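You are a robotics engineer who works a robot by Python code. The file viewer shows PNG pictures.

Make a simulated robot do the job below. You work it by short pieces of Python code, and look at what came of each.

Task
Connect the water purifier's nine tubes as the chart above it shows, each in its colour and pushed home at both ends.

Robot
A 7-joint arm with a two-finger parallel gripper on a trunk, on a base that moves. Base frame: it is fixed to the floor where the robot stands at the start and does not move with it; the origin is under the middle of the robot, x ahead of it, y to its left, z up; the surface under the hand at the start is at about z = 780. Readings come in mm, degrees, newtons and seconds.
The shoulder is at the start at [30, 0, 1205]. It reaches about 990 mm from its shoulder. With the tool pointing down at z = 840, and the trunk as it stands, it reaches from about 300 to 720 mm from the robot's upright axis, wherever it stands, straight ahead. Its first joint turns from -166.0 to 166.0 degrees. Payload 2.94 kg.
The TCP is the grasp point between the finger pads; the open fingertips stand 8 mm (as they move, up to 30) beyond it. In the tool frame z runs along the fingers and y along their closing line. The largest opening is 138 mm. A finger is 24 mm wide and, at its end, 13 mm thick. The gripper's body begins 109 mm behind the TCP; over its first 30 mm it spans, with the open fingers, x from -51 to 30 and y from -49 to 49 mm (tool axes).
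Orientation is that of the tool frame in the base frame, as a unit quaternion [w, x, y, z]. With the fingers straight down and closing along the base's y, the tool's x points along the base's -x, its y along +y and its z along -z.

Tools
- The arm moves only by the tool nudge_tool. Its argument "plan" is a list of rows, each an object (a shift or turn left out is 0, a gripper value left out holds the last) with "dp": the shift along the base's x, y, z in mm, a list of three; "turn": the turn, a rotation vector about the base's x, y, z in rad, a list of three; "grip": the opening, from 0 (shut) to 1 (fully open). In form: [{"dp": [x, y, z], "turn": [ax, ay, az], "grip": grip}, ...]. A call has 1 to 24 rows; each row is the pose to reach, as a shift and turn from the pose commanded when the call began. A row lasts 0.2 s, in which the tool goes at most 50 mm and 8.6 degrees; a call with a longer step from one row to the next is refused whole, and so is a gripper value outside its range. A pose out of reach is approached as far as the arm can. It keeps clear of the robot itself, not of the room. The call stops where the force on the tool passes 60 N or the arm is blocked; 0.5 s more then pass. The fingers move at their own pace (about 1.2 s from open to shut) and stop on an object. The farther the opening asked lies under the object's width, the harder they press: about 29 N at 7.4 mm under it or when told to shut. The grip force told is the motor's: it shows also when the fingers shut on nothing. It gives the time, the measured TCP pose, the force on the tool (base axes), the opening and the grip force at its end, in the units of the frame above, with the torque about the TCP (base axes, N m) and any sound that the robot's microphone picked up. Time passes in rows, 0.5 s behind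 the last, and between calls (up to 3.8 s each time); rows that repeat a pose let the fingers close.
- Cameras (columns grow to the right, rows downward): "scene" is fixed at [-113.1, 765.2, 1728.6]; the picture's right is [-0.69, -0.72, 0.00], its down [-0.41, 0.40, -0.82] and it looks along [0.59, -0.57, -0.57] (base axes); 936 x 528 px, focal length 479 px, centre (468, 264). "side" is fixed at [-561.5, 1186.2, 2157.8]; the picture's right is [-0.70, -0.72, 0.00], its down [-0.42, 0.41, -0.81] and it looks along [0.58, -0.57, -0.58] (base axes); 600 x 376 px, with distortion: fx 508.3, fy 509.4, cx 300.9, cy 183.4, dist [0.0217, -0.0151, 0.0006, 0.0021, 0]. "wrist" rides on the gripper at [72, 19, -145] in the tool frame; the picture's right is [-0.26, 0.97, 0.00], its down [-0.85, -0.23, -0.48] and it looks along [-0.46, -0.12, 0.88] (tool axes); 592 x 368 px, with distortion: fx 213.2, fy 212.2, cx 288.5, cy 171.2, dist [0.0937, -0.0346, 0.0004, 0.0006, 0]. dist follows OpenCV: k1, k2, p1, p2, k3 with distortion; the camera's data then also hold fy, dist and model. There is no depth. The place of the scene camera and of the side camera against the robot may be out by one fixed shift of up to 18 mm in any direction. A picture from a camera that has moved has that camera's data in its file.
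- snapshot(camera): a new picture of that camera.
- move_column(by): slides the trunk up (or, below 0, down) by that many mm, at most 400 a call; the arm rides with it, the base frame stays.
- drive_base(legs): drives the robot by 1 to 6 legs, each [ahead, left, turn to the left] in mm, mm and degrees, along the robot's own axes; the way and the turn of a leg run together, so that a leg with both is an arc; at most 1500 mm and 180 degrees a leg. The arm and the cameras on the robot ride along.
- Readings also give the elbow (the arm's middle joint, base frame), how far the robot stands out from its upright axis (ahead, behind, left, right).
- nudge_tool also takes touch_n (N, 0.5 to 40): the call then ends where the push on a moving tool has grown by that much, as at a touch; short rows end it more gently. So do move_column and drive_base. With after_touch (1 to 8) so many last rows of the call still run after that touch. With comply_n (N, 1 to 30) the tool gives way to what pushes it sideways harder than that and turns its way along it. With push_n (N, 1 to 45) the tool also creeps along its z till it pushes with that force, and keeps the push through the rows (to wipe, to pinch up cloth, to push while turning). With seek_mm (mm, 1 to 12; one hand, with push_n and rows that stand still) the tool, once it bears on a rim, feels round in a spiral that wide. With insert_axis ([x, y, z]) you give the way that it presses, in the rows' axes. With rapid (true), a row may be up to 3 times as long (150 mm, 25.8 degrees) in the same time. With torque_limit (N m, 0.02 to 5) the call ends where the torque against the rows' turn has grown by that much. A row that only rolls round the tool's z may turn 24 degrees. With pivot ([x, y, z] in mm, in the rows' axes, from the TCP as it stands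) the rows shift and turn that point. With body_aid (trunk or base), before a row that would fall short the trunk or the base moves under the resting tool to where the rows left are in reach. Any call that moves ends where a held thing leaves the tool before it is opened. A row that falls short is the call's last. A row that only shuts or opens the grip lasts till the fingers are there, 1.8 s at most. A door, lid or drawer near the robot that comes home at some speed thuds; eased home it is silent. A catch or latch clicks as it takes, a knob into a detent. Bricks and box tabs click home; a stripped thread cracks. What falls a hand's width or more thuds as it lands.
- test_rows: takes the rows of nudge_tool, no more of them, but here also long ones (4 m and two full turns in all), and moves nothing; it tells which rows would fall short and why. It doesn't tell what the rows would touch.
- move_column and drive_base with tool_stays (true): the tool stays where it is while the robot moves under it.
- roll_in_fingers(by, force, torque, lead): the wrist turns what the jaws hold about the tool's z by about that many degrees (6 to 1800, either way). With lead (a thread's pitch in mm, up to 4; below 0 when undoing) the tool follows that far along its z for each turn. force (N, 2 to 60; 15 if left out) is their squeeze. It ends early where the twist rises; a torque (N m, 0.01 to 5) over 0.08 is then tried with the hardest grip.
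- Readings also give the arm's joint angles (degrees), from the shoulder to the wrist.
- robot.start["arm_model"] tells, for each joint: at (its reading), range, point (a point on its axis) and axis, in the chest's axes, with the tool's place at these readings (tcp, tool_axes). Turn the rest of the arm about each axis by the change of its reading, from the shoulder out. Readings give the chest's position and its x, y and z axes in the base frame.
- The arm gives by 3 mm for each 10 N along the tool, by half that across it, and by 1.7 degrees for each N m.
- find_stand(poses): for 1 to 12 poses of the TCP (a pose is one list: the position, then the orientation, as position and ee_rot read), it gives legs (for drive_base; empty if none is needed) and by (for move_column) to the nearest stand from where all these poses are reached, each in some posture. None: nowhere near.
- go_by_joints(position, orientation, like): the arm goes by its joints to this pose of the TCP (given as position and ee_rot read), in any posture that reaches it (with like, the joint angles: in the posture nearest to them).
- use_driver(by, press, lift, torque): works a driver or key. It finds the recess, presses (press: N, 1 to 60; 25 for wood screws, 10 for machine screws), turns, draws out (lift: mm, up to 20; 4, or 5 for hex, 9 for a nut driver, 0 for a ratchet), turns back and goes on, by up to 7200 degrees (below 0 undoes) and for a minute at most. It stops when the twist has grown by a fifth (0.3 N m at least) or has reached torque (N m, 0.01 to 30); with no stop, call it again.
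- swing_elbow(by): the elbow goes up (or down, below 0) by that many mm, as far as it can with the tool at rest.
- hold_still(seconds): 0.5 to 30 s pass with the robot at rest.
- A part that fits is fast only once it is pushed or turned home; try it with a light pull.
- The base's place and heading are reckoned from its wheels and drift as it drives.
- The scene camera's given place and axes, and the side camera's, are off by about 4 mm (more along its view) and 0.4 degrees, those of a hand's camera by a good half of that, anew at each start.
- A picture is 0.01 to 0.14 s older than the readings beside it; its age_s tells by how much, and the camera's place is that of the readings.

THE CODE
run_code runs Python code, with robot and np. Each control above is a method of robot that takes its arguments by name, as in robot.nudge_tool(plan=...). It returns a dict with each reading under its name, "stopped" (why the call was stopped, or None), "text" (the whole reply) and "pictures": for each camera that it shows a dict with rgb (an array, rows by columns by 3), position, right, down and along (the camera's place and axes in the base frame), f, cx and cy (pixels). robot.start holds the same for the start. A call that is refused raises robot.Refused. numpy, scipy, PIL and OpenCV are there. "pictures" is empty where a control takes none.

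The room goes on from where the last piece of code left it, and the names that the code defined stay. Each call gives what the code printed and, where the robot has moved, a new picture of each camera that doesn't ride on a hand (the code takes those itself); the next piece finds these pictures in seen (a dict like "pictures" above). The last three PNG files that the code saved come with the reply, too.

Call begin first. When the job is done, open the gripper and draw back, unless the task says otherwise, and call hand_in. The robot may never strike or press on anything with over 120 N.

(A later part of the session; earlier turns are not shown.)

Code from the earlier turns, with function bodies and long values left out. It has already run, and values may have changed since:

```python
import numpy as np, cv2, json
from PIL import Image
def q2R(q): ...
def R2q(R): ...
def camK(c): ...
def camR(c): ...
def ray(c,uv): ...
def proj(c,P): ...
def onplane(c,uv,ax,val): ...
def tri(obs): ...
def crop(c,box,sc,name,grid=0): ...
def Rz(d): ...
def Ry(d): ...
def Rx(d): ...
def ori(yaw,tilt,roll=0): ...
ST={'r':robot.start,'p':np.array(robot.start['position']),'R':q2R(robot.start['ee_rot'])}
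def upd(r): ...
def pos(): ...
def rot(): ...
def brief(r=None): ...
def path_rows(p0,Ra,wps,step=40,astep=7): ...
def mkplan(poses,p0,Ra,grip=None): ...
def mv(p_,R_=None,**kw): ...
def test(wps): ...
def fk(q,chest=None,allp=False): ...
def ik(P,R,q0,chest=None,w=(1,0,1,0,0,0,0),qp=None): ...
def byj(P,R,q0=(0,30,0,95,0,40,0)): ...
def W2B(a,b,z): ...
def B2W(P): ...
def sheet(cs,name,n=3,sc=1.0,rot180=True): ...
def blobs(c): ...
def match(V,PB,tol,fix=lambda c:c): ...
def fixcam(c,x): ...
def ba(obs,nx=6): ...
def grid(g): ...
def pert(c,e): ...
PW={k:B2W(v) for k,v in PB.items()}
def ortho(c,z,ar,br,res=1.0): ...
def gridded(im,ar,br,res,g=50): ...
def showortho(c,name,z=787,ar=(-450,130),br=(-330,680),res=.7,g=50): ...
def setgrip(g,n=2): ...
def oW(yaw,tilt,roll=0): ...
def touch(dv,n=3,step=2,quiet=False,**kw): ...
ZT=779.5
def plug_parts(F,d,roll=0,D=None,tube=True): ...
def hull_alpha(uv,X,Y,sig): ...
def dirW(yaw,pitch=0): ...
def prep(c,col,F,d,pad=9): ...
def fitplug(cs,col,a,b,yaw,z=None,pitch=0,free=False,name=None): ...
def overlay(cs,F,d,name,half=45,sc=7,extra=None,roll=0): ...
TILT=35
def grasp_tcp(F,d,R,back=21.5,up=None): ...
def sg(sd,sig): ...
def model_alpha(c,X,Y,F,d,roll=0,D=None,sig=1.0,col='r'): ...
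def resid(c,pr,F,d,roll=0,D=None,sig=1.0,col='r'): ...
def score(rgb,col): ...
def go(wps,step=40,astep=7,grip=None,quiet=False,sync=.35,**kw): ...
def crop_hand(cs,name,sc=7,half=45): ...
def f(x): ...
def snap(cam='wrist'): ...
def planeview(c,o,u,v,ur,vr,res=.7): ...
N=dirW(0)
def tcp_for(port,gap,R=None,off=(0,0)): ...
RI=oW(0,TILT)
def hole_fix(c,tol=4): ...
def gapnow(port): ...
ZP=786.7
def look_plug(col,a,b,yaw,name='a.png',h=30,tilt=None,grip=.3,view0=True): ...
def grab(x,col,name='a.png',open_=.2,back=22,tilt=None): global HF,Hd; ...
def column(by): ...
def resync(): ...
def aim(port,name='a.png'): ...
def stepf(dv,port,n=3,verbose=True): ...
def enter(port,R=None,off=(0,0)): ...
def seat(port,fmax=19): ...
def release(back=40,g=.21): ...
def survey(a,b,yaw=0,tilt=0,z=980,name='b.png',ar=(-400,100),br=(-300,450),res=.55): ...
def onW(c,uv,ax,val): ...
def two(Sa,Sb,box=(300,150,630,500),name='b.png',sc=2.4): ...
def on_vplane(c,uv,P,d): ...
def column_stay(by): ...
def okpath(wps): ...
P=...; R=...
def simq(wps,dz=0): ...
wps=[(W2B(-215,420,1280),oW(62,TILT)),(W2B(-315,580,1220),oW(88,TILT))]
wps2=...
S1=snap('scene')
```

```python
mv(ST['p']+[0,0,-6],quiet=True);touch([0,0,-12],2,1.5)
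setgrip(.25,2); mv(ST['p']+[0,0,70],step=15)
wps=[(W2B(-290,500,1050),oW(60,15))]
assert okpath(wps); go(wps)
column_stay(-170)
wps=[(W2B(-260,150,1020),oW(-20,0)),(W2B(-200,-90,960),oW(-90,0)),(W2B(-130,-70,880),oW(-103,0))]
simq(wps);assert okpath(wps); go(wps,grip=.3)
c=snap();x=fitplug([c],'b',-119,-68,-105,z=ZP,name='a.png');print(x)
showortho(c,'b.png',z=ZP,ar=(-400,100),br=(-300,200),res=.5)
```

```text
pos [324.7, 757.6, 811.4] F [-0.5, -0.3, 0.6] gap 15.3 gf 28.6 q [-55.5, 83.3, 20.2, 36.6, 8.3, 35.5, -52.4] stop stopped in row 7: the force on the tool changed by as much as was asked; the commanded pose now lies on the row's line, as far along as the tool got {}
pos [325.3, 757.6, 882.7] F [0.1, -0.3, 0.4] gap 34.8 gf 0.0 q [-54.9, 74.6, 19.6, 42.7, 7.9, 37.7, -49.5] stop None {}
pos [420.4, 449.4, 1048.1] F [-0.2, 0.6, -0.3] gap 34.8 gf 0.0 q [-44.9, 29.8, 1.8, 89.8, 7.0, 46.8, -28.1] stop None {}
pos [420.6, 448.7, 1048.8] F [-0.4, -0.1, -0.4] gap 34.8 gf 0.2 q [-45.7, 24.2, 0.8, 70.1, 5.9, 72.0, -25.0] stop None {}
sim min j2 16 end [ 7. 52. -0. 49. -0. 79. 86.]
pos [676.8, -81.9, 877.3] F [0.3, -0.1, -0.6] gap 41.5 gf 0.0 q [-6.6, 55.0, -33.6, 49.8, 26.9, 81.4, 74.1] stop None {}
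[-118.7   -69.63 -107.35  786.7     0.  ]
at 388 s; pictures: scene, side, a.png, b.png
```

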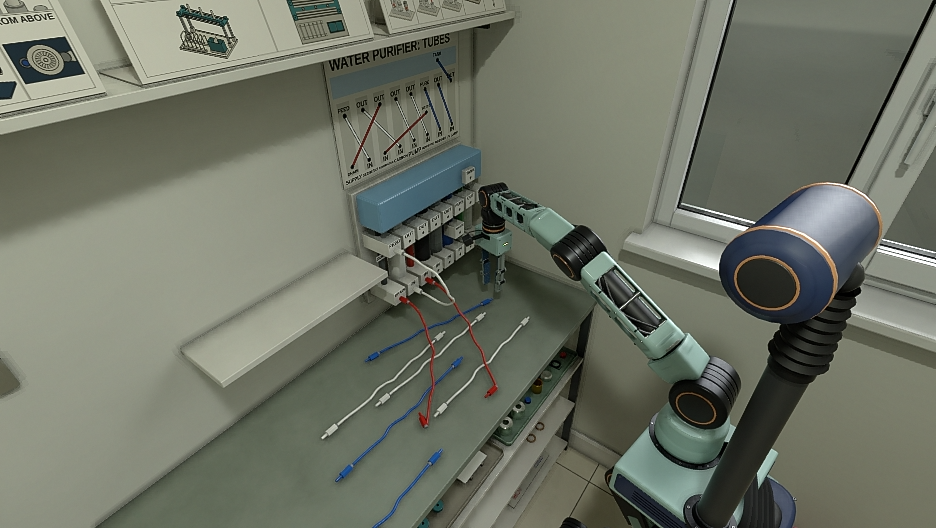

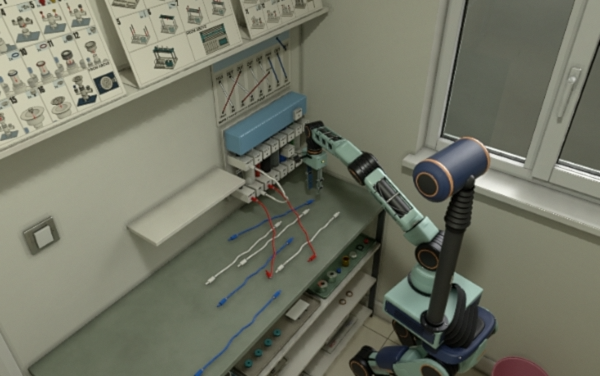

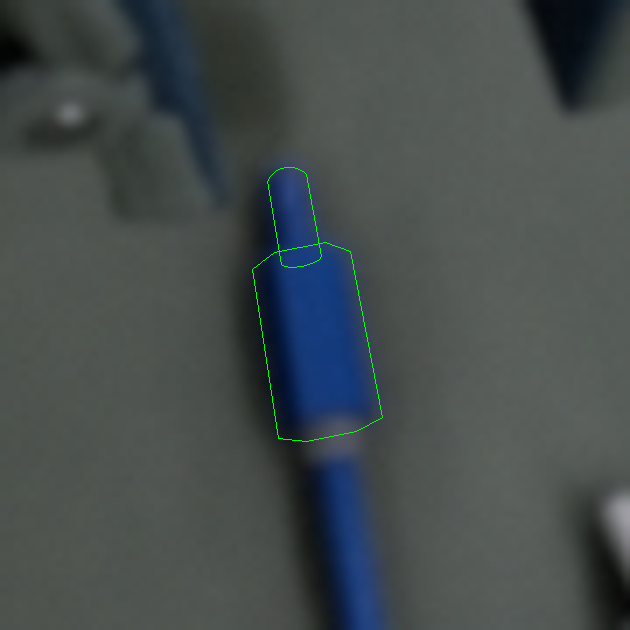

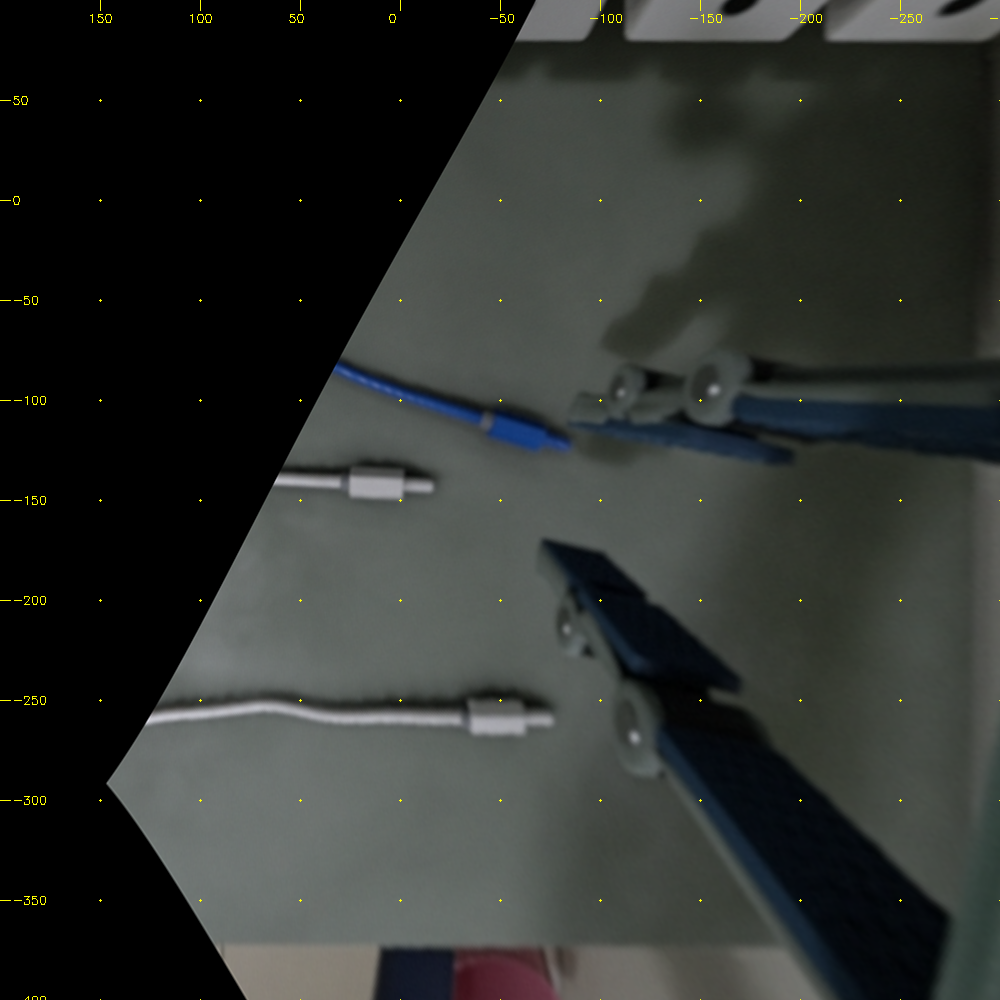

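```python
def vgrab(P,yaw,open_=.2):
    R=oW(yaw,0);P=np.r_[P[:2],ZT+29+1]
    mv(P+[0,0,22],R,grip=open_,quiet=True);mv(P+[0,0,6],R,step=8,quiet=True)
    r=touch([0,0,-11],2.5,1.5);print('touch err',pos()[2]-ZT-29)
    assert r['stopped'] and abs(pos()[2]-ZT-29)<3
    mv(ST['p']+[0,0,1.2],sync=0,quiet=True);setgrip(0,3);brief()
vgrab(W2B(x[0],x[1],ZP)-13*dirW(x[2]),x[2])
z0=ST['p'][2]
go([(ST['p']+[0,0,15],ST['R']),(W2B(-185,-160,z0+15),oW(-110,0)),(W2B(-185,-160,z0+5),oW(-110,0))],step=12)
touch([0,0,-9],2,1.5);setgrip(.25,2);mv(ST['p']+[0,0,60],step=15)
def look_plug(col,a,b,yaw,name='a.png',h=30,tilt=None,grip=.3,t0=-8,fw=8,g0=.6):
    tilt=TILT if tilt is None else tilt
    F=W2B(a,b,ZP);d=dirW(yaw);cs=[]
    mv(F+fw*d+[0,0,85],oW(yaw,t0),grip=g0); cs.append(snap())
    x=fitplug(cs,col,a,b,yaw,z=ZP);print('v0',x);a,b,yaw=x[:3];F=W2B(a,b,ZP);d=dirW(yaw)
    R=oW(yaw,tilt);P=grasp_tcp(F,d,R,back=22)
    mv(P+[0,0,h],R,grip=grip);cs.append(snap())
    x=fitplug(cs,col,a,b,yaw,z=ZP,name=name);print('both',x)
    ST['cs']=cs
    return x
x=look_plug('b',-189.5,-172,-110,name='b.png',t0=0,fw=-10)
```

```text
pos [692.6, -68.3, 810.8] F [0.5, 0.2, 1.5] gap 27.6 gf 0.2 q [-7.1, 60.5, -32.2, 50.4, 28.9, 75.3, 78.9] stop stopped in row 8: the force on the tool changed by as much as was asked; the commanded pose now lies on the row's line, as far along as the tool got {}
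touch err 2.2999999999999545
pos [692.0, -68.3, 810.6] F [-0.6, 0.3, -0.7] gap 14.8 gf 28.9 q [-7.1, 60.4, -32.3, 50.4, 28.9, 75.3, 78.9] stop None {}
pos [640.5, -182.2, 814.1] F [0.6, 0.3, -0.8] gap 14.8 gf 28.5 q [0.4, 54.7, -32.9, 62.0, 27.9, 70.5, 69.0] stop None {}
pos [640.6, -183.8, 810.7] F [-0.1, 0.0, 0.8] gap 14.8 gf 28.7 q [0.4, 54.8, -32.8, 62.3, 27.9, 70.0, 68.9] stop stopped in row 5: the force on the tool changed by as much as was asked; the commanded pose now lies on the row's line, as far along as the tool got {}
pos [640.1, -182.2, 871.5] F [0.9, 0.3, 0.6] gap 34.4 gf 0.0 q [0.8, 51.6, -33.6, 57.7, 26.3, 77.1, 70.5] stop None {}
pos [641.1, -183.9, 871.8] F [0.4, 0.2, -0.1] gap 82.5 gf 0.0 q [1.1, 51.7, -33.6, 57.5, 26.3, 77.3, 70.3] stop None {}
v0 [-189.54 -172.79 -110.54  786.7     0.  ]
pos [643.4, -168.2, 842.0] F [-0.2, -0.3, 0.7] gap 41.1 gf 0.0 q [-20.9, 61.8, -48.3, 61.0, 6.5, 70.0, 90.3] stop None {}
both [-190.72 -173.07 -110.06  786.7     0.  ]
at 402 s; pictures: scene, side, b.png
```

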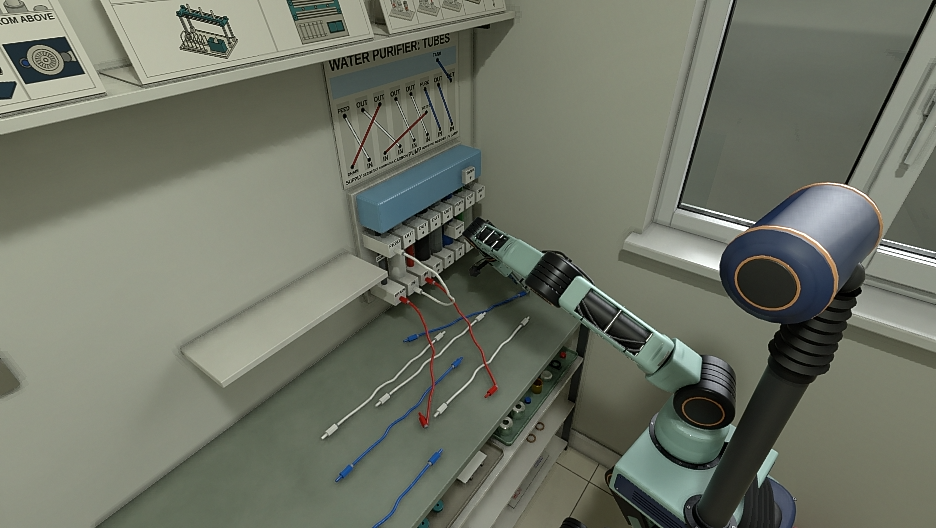

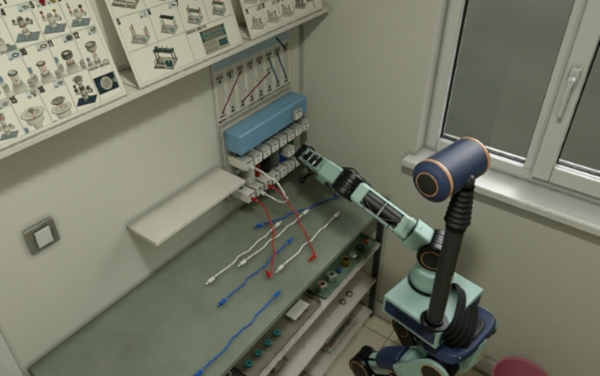

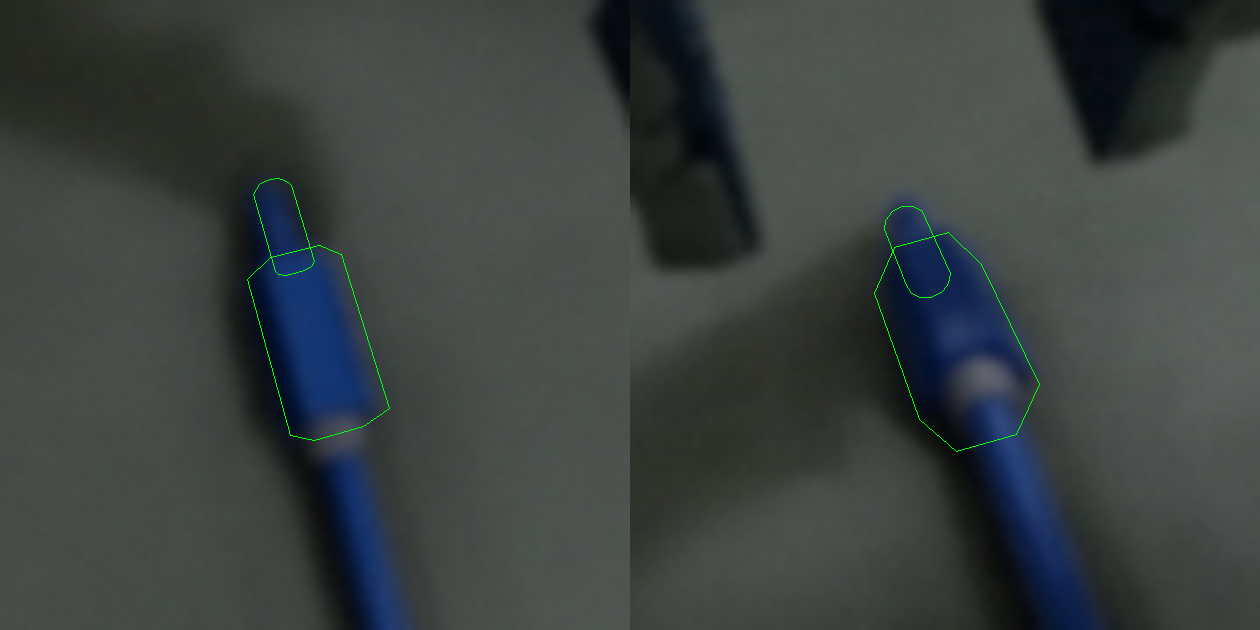

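```python
grab(x,'b',back=22.5)
mv(ST['p']+[0,0,25],step=10,quiet=True)
go([(W2B(-150,-165,900),oW(-95,TILT))],step=15)
column(150)
S1=snap('scene')
wps=[(W2B(-165,-150,1130),oW(-90,30)),(W2B(-190,-140,1200),oW(-80,20)),(W2B(-250,-98,1200),oW(-45,12))]
simq(wps);assert okpath(wps);go(wps,step=12,astep=3)
robot.hold_still(seconds=4)
S2=snap('scene');two(S1,S2,box=(350,120,650,450))
```

```text
pos [642.2, -166.0, 810.6] F [-0.1, 0.6, -0.3] gap 28.0 gf 0.1 q [-21.3, 63.6, -47.5, 63.0, 6.9, 66.5, 91.3] stop stopped in row 8: the force on the tool changed by as much as was asked; the commanded pose now lies on the row's line, as far along as the tool got {}
touch height err 0.461673479406727
pos [642.1, -166.3, 812.8] F [-0.5, -0.2, 0.2] gap 15.0 gf 29.0 q [-21.3, 63.5, -47.5, 63.0, 6.9, 66.6, 91.2] stop None {}
HF [-9.96 -0.04 36.83]
pos [675.9, -181.3, 901.7] F [0.8, -0.6, 0.0] gap 15.0 gf 29.0 q [-19.4, 55.1, -46.2, 61.2, 2.8, 64.6, 75.2] stop None {}
pos [676.7, -180.9, 1050.3] F [0.4, -0.2, -0.2] gap 15.0 gf 28.7 q [-19.7, 55.4, -46.6, 61.2, 3.2, 64.6, 75.1] stop None {}
sim min j2 19 end [12. 19.  0. 77. -5. 73. 24.]
pos [565.0, -131.8, 1198.4] F [0.0, -0.7, -1.0] gap 15.0 gf 29.0 q [-11.1, 20.7, -31.1, 77.7, 7.0, 72.9, 15.9] stop None {}
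at 423 s; pictures: scene, side, a.png, b.png
```

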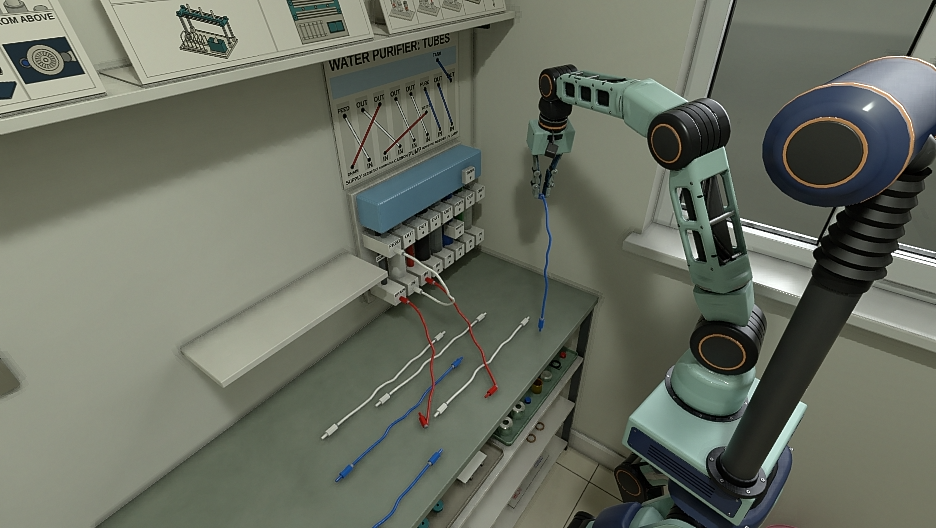

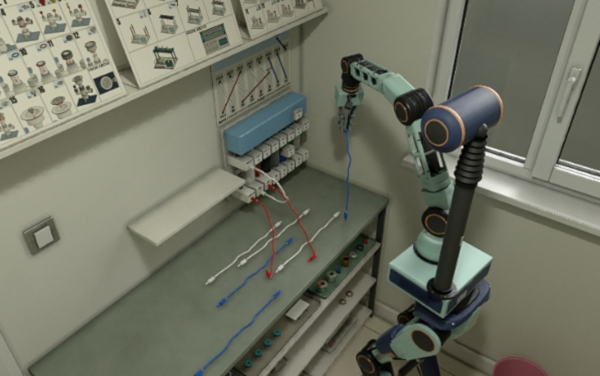

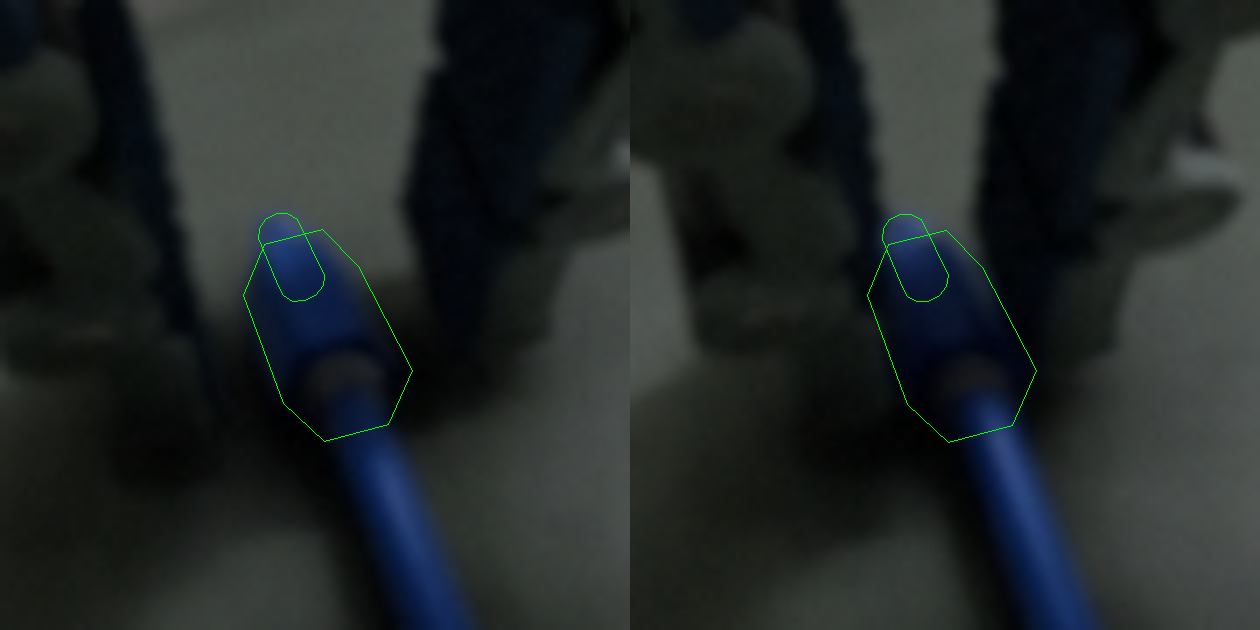

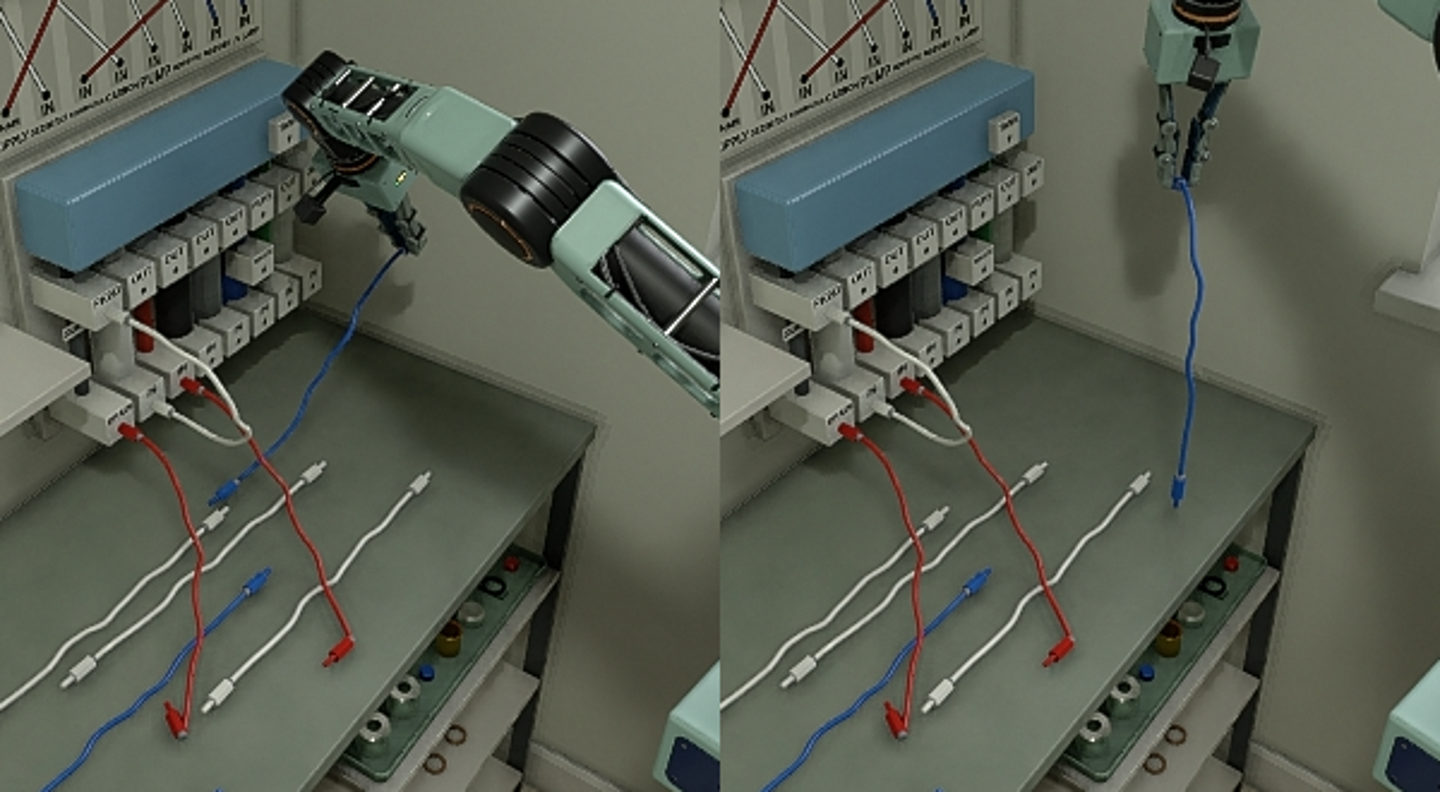

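```python
for z in (810,830,850): print(B2W(onplane(S2,(540.5,331),2,z)))
wps=[(W2B(-246,-98,1155),oW(-45,14)),(W2B(-230,-118,1120),oW(-45,22)),(W2B(-200,-150,1075),oW(-45,32))]
go(wps,step=10,astep=3)
column_stay(-150)
S1=snap('scene')
wps=[(W2B(-160,-180,1005),oW(-38,TILT)),(W2B(-120,-188,950),oW(-18,TILT)),(W2B(-92,-188,935),RI),(tcp_for('B8',45),RI)]
simq(wps);assert okpath(wps);go(wps,step=12,astep=4)
print('elbow',B2W(ST['r']['elbow']))
S2=snap('scene');two(S1,S2,box=(350,150,650,450))
aim('B8')
```

```text
[-327.87  -14.52  810.  ]
[-337.61    6.3   830.  ]
[-347.35   27.12  850.  ]
pos [624.1, -173.4, 1075.9] F [0.0, -0.6, 0.3] gap 15.0 gf 28.8 q [-14.4, 25.2, -32.5, 99.3, 2.8, 29.1, 20.7] stop None {}
pos [622.9, -172.6, 1075.5] F [-0.3, -0.4, -0.5] gap 15.0 gf 28.7 q [-16.6, 18.9, -36.3, 82.6, 1.0, 51.4, 19.2] stop None {}
sim min j2 19 end [ 21.  43.   0.  66.  25.  44. -45.]
pos [755.0, -189.7, 931.0] F [0.3, -0.2, 0.0] gap 15.0 gf 29.0 q [21.0, 42.4, 0.1, 66.4, 25.8, 43.0, -45.4] stop None {}
elbow [-526.79  -11.07 1232.1 ]
holes 5 true-cmd in W [ 0.98  1.09 -0.03]
at 435 s; pictures: scene, side, b.png, a.png
```

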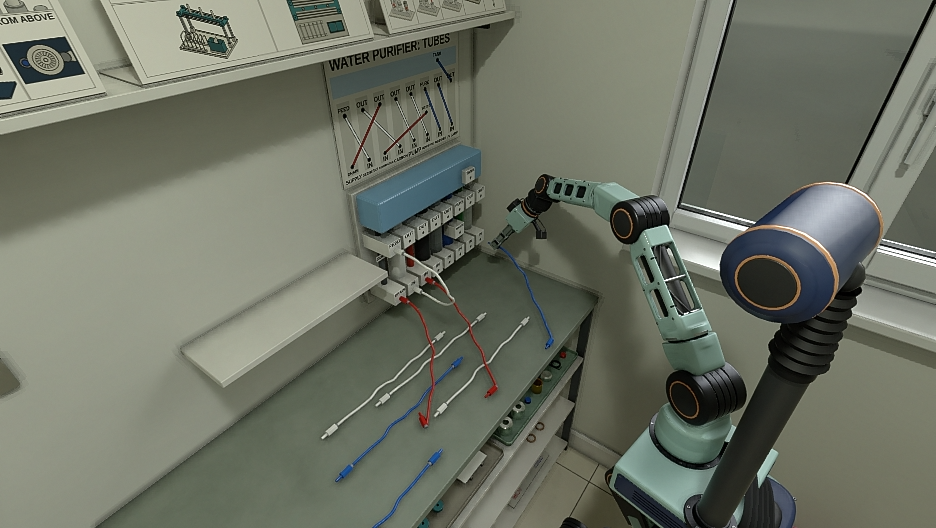

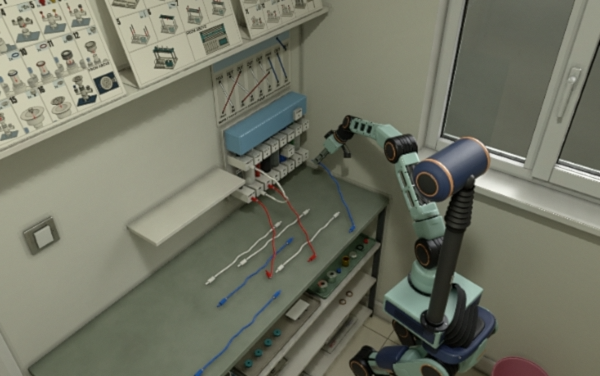

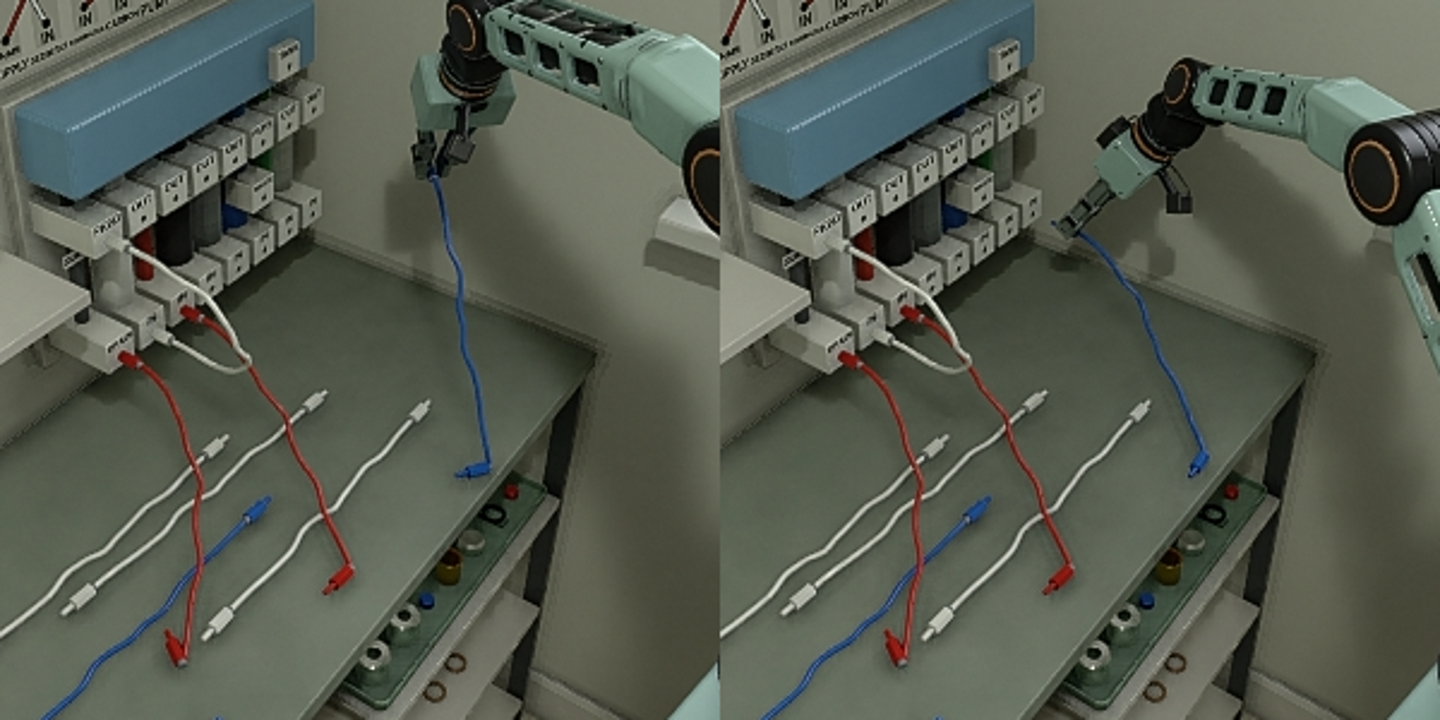

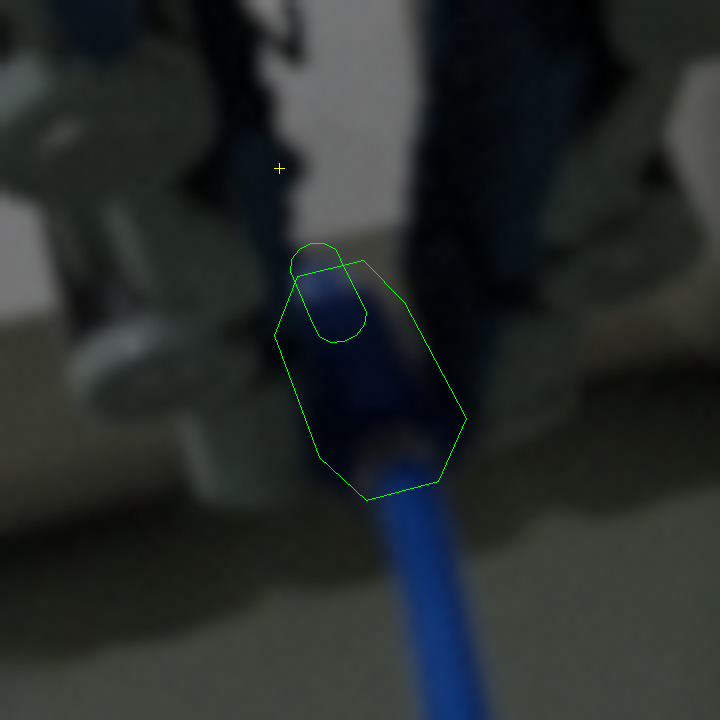

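```python
def seat(port,fmax=19):
    log=[]
    for i in range(14):
        F=stepf(N*(2.5 if i<3 else 1.8),port,verbose=False);log.append('%.1f/%.0f'%(gapnow(port)[0],-F[0])+('*' if ST['r'].get('heard') else ''))
        if -F[0]>fmax: break
    g0=gapnow(port);print('push',' '.join(log),'side',F[1:].round(1),'gap',ST['r']['finger_gap'])
    F=stepf(-N*(abs(F[0])*0.42),port,verbose=False)
    for i in range(6):
        F=stepf(-N*1.5,port,verbose=False)
        if F[0]>5.5: break
    g1=gapnow(port);ok=F[0]>5.5 and abs(g1[0]-g0[0])<2.5
    print('pull %.1f N'%F[0],g0.round(1),g1.round(1),'heard',ST['heard'],'holds',ok)
    stepf(N*F[0]*0.42,port,verbose=False)
    return ok and len(ST['heard'])>0
if enter('B8',off=(0,.5)) and seat('B8'):
    release(); crop_hand([ST['cr']],'c.png',6,70)
    mv(W2B(-170,-130,1020),RI,step=20)
    c=survey(-290,40,0,-5,z=1000,br=(-300,450))
```

```text
first touch [-8.17 -0.87  1.46] [ 0.34 -0.37  0.  ] True
push -7.8/3 -4.6/4 -4.5/8 -3.7/10 -3.4/12 -0.1/11* 0.9/10 1.1/15 1.5/19 1.6/21 side [3.  0.3] gap 15.0
pull 9.2 N [ 1.6 -1.4  0.6] [ 2.4 -1.1 -0.1] heard ['snap'] holds True
pos [777.0, -188.3, 966.9] F [0.4, -0.5, 0.6] gap 28.9 gf 0.1 q [19.4, 45.7, -1.3, 54.6, 23.3, 50.8, -40.4] stop None {}
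pos [650.8, -150.3, 1019.5] F [0.0, -0.5, -0.4] gap 28.9 gf 0.0 q [21.1, 20.2, 0.4, 87.4, 24.6, 44.2, -44.3] stop None {}
pos [502.0, -6.1, 1000.4] F [0.3, -0.1, -0.6] gap 137.9 gf 0.1 q [-0.9, 18.3, -1.3, 85.5, -0.6, 80.9, -10.2] stop None {}
at 457 s; pictures: scene, side, c.png, b.png
```

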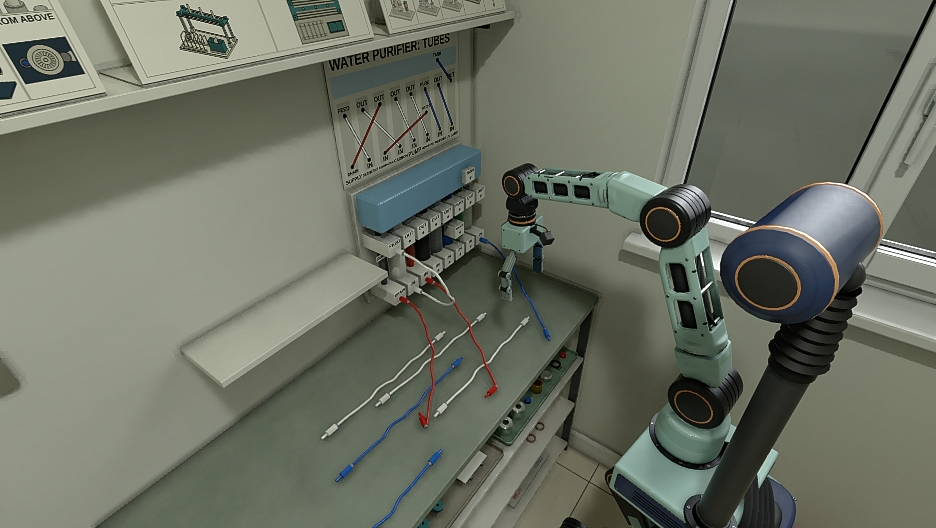

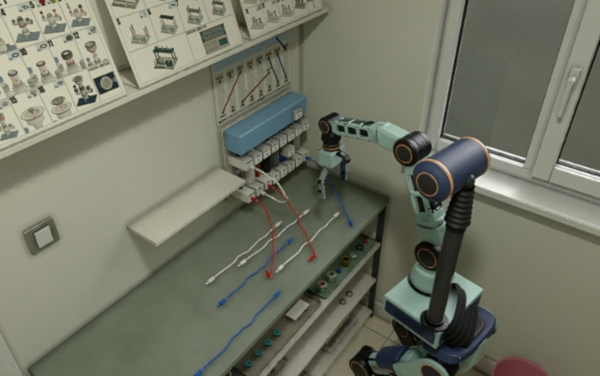

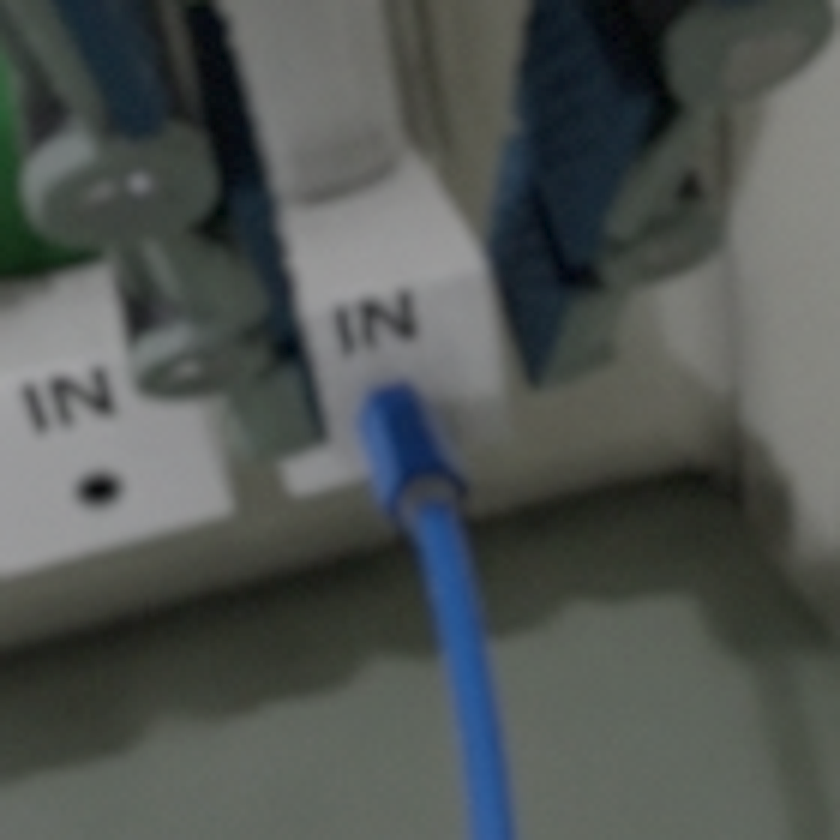

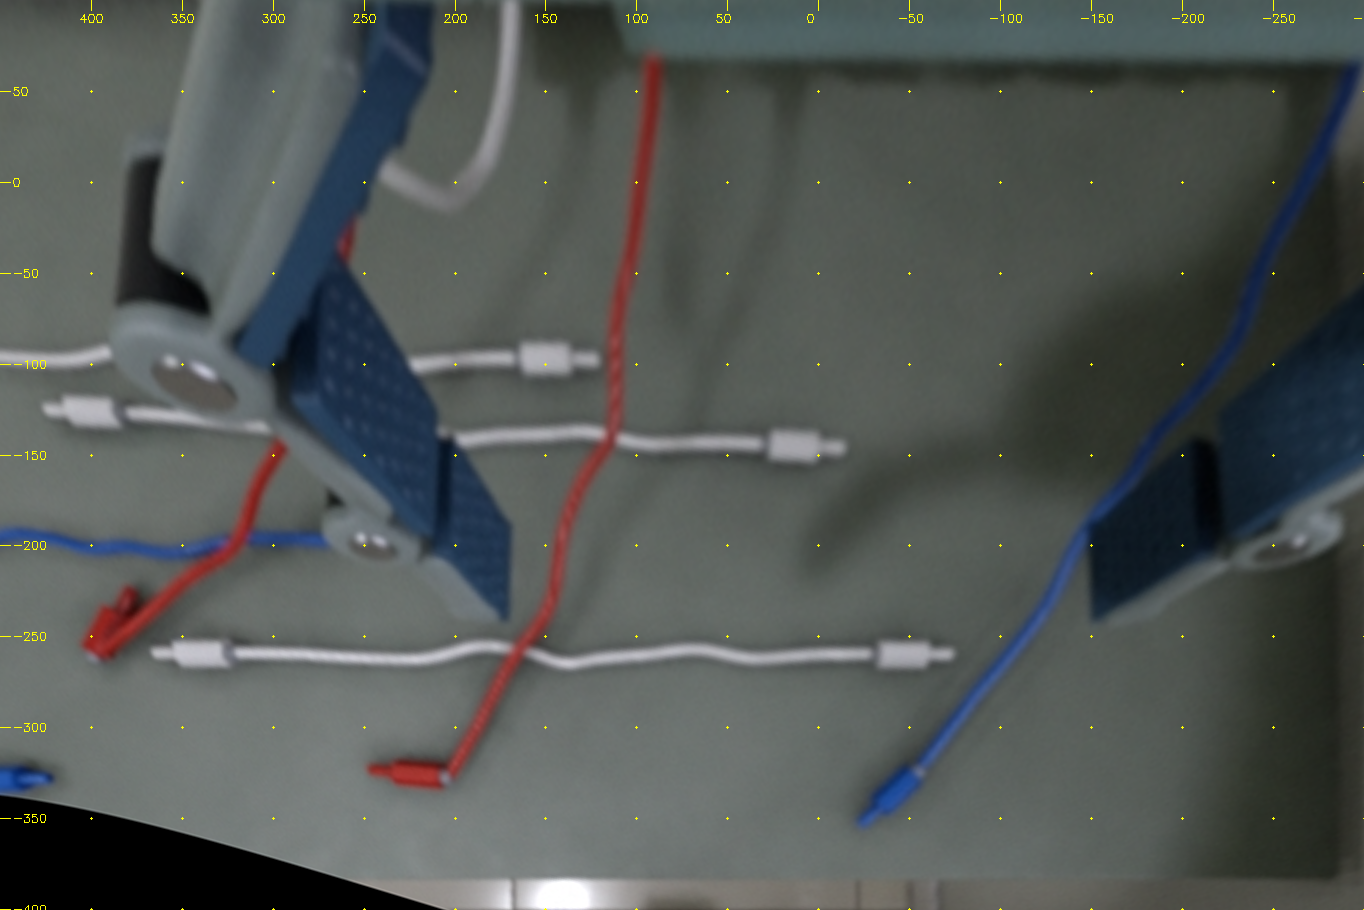

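```python
mv(W2B(-265,-30,930),oW(-60,-5),grip=.6)
x=look_plug('w',-260,-61,-90,name='b.png')
assert np.hypot(x[0]+260,x[1]+61)<6 and abs(x[2]+90)<6
grab(x,'w',back=22.5)
mv(ST['p']+[0,0,45],step=10,quiet=True)
go([(W2B(-255,-175,880),oW(-90,TILT)),(W2B(-250,-175,940),oW(-90,TILT))],step=15)
column(150)
S1=snap('scene')
wps=[(W2B(-250,-130,1160),oW(-80,25)),(W2B(-245,-90,1205),oW(-65,15)),(W2B(-263,14,1200),oW(-45,12))]
simq(wps);assert okpath(wps);go(wps,step=12,astep=3)
robot.hold_still(seconds=4)
S2=snap('scene');two(S1,S2,box=(350,120,650,450),name='c.png')
```

```text
pos [540.3, -68.9, 929.7] F [-0.2, -0.2, -0.3] gap 83.2 gf 0.1 q [0.7, 27.5, -12.2, 84.0, 8.9, 73.3, 35.3] stop None {}
pos [549.9, -104.8, 871.2] F [-0.3, 0.3, -0.5] gap 83.2 gf 0.0 q [3.9, 33.4, -16.5, 85.8, 18.0, 67.0, 53.9] stop None {}
v0 [-257.32  -59.74  -90.12  786.7     0.  ]
pos [547.0, -67.6, 843.1] F [0.2, 0.2, 0.4] gap 41.3 gf 0.0 q [-37.6, 37.0, -36.8, 101.3, -19.2, 47.4, 99.9] stop None {}
both [-258.45  -60.09  -90.2   786.7     0.  ]
pos [545.7, -66.4, 811.0] F [1.3, 0.2, -0.1] gap 27.0 gf 0.0 q [-37.3, 40.0, -36.2, 102.6, -18.4, 43.4, 101.6] stop stopped in row 7: the force on the tool changed by as much as was asked; the commanded pose now lies on the row's line, as far along as the tool got {}
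touch height err 0.8616734794067042
pos [545.0, -66.1, 811.9] F [0.2, 0.2, 0.6] gap 15.3 gf 29.3 q [-37.3, 39.9, -36.2, 102.6, -18.4, 43.5, 101.6] stop None {}
HF [-9.98  0.15 36.78]
pos [580.3, -207.3, 941.5] F [-0.1, -0.1, -0.8] gap 15.3 gf 28.8 q [-20.4, 32.3, -37.2, 89.2, -17.6, 52.5, 79.0] stop None {}
pos [578.8, -206.5, 1091.4] F [0.7, 0.3, -0.5] gap 15.3 gf 28.3 q [-19.9, 32.1, -36.5, 89.3, -18.2, 52.5, 79.5] stop None {}
sim min j2 11 end [-1. 11.  0. 87. -7. 72. 38.]
pos [534.0, -22.6, 1200.9] F [0.7, 0.7, -0.4] gap 15.3 gf 28.8 q [-16.2, 12.1, -18.2, 87.1, -2.9, 71.3, 34.4] stop None {}
at 485 s; pictures: scene, side, b.png, a.png, c.png
```

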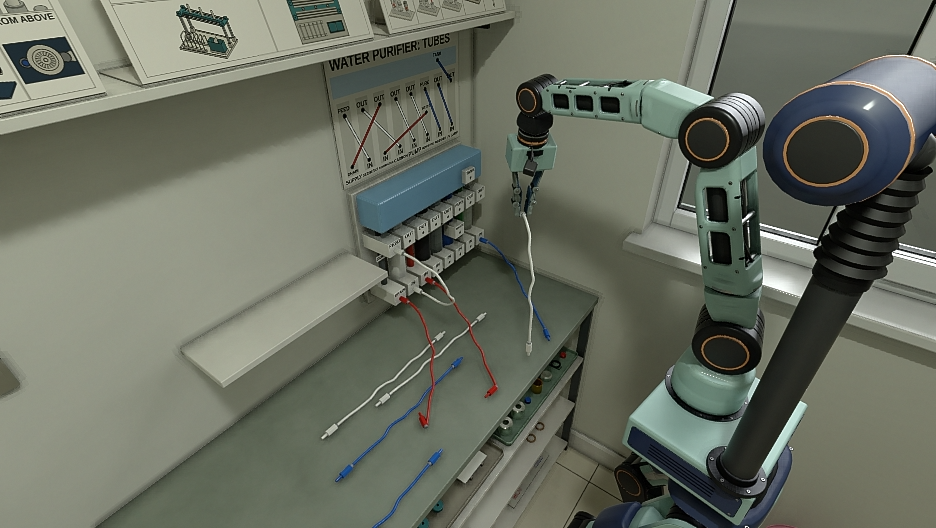

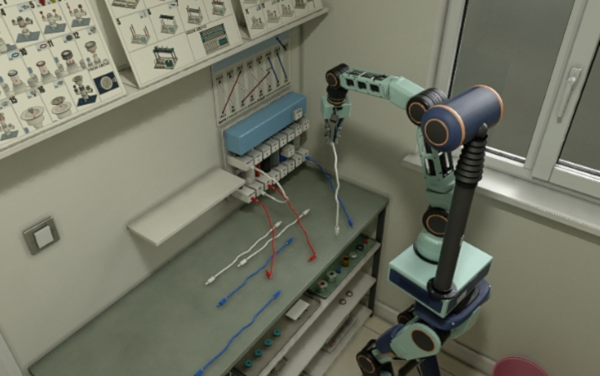

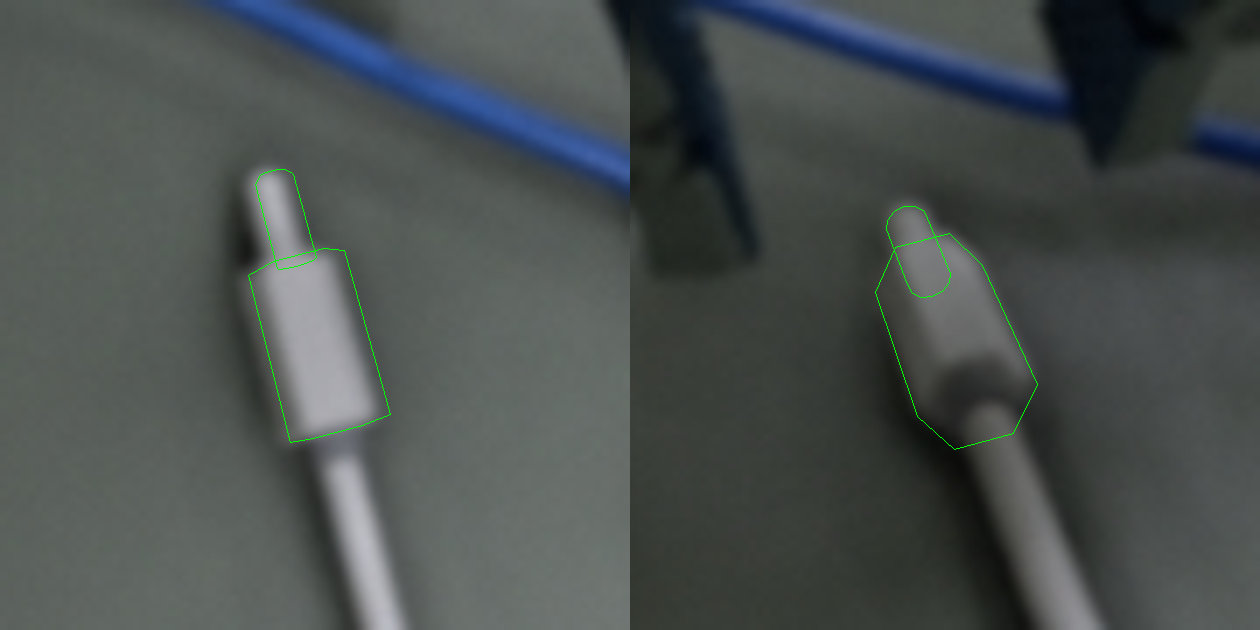

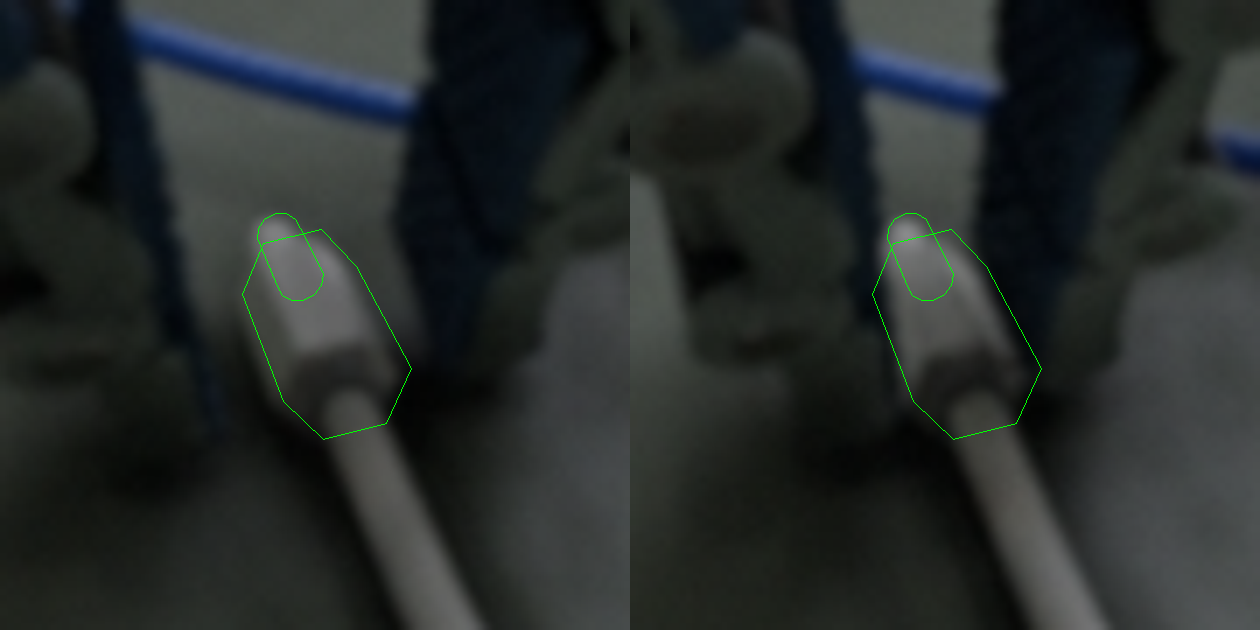

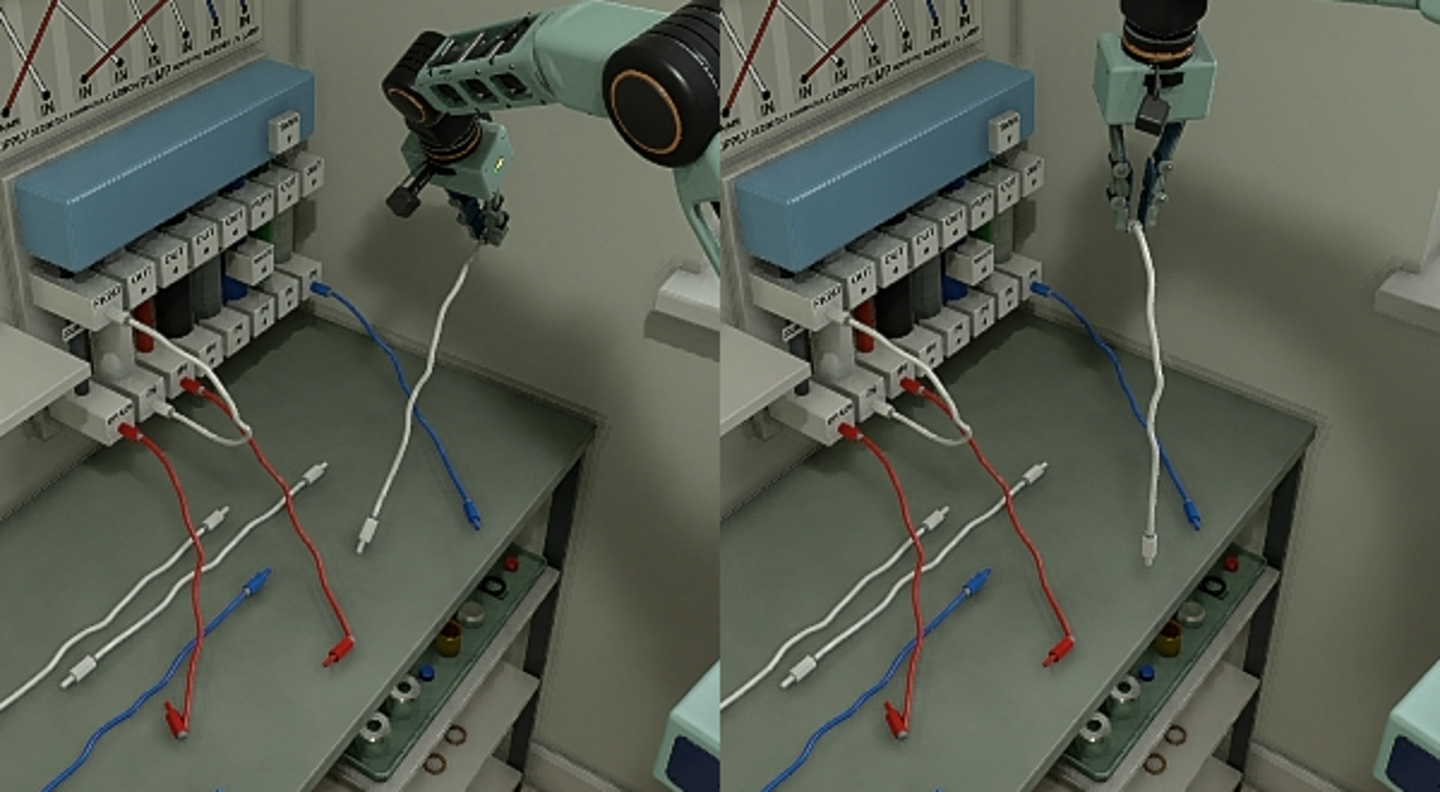

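```python
def lay(port,db=0):
    b=PW[port][1]
    wps=[(W2B(-248,b+90+db,1155),oW(-45,14)),(W2B(-230,b+70+db,1120),oW(-45,22)),(W2B(-200,b+38+db*.7,1075),oW(-45,32))]
    go(wps,step=10,astep=3)
    column_stay(985-ST['r']['chest position'][2])
    S1=snap('scene')
    wps=[(W2B(-160,b+8,1005),oW(-38,TILT)),(W2B(-120,b,950),oW(-18,TILT)),(W2B(-92,b,935),RI),(tcp_for(port,45),RI)]
    assert okpath(wps);go(wps,step=12,astep=4)
    print('elbow',B2W(ST['r']['elbow']))
    S2=snap('scene');two(S1,S2,box=(350,150,650,450))
    aim(port)
lay('B6',-5)
```

```text
pos [606.7, -72.4, 1075.4] F [-0.1, 1.0, 0.6] gap 15.3 gf 29.1 q [-21.1, 19.9, -24.1, 105.1, -19.2, 31.3, 49.3] stop None {}
pos [606.1, -72.7, 1075.0] F [0.1, -0.2, -0.3] gap 15.3 gf 28.8 q [-20.6, 12.5, -23.3, 87.8, -15.2, 54.4, 39.8] stop None {}
pos [735.9, -83.8, 933.0] F [-0.2, -0.1, 0.1] gap 15.3 gf 29.1 q [17.8, 34.3, 9.8, 79.8, 11.9, 34.0, -29.4] stop None {}
elbow [-550.48   23.35 1265.5 ]
holes 4 true-cmd in W [-1.46  0.72  0.56]
at 496 s; pictures: scene, side, b.png, a.png
```

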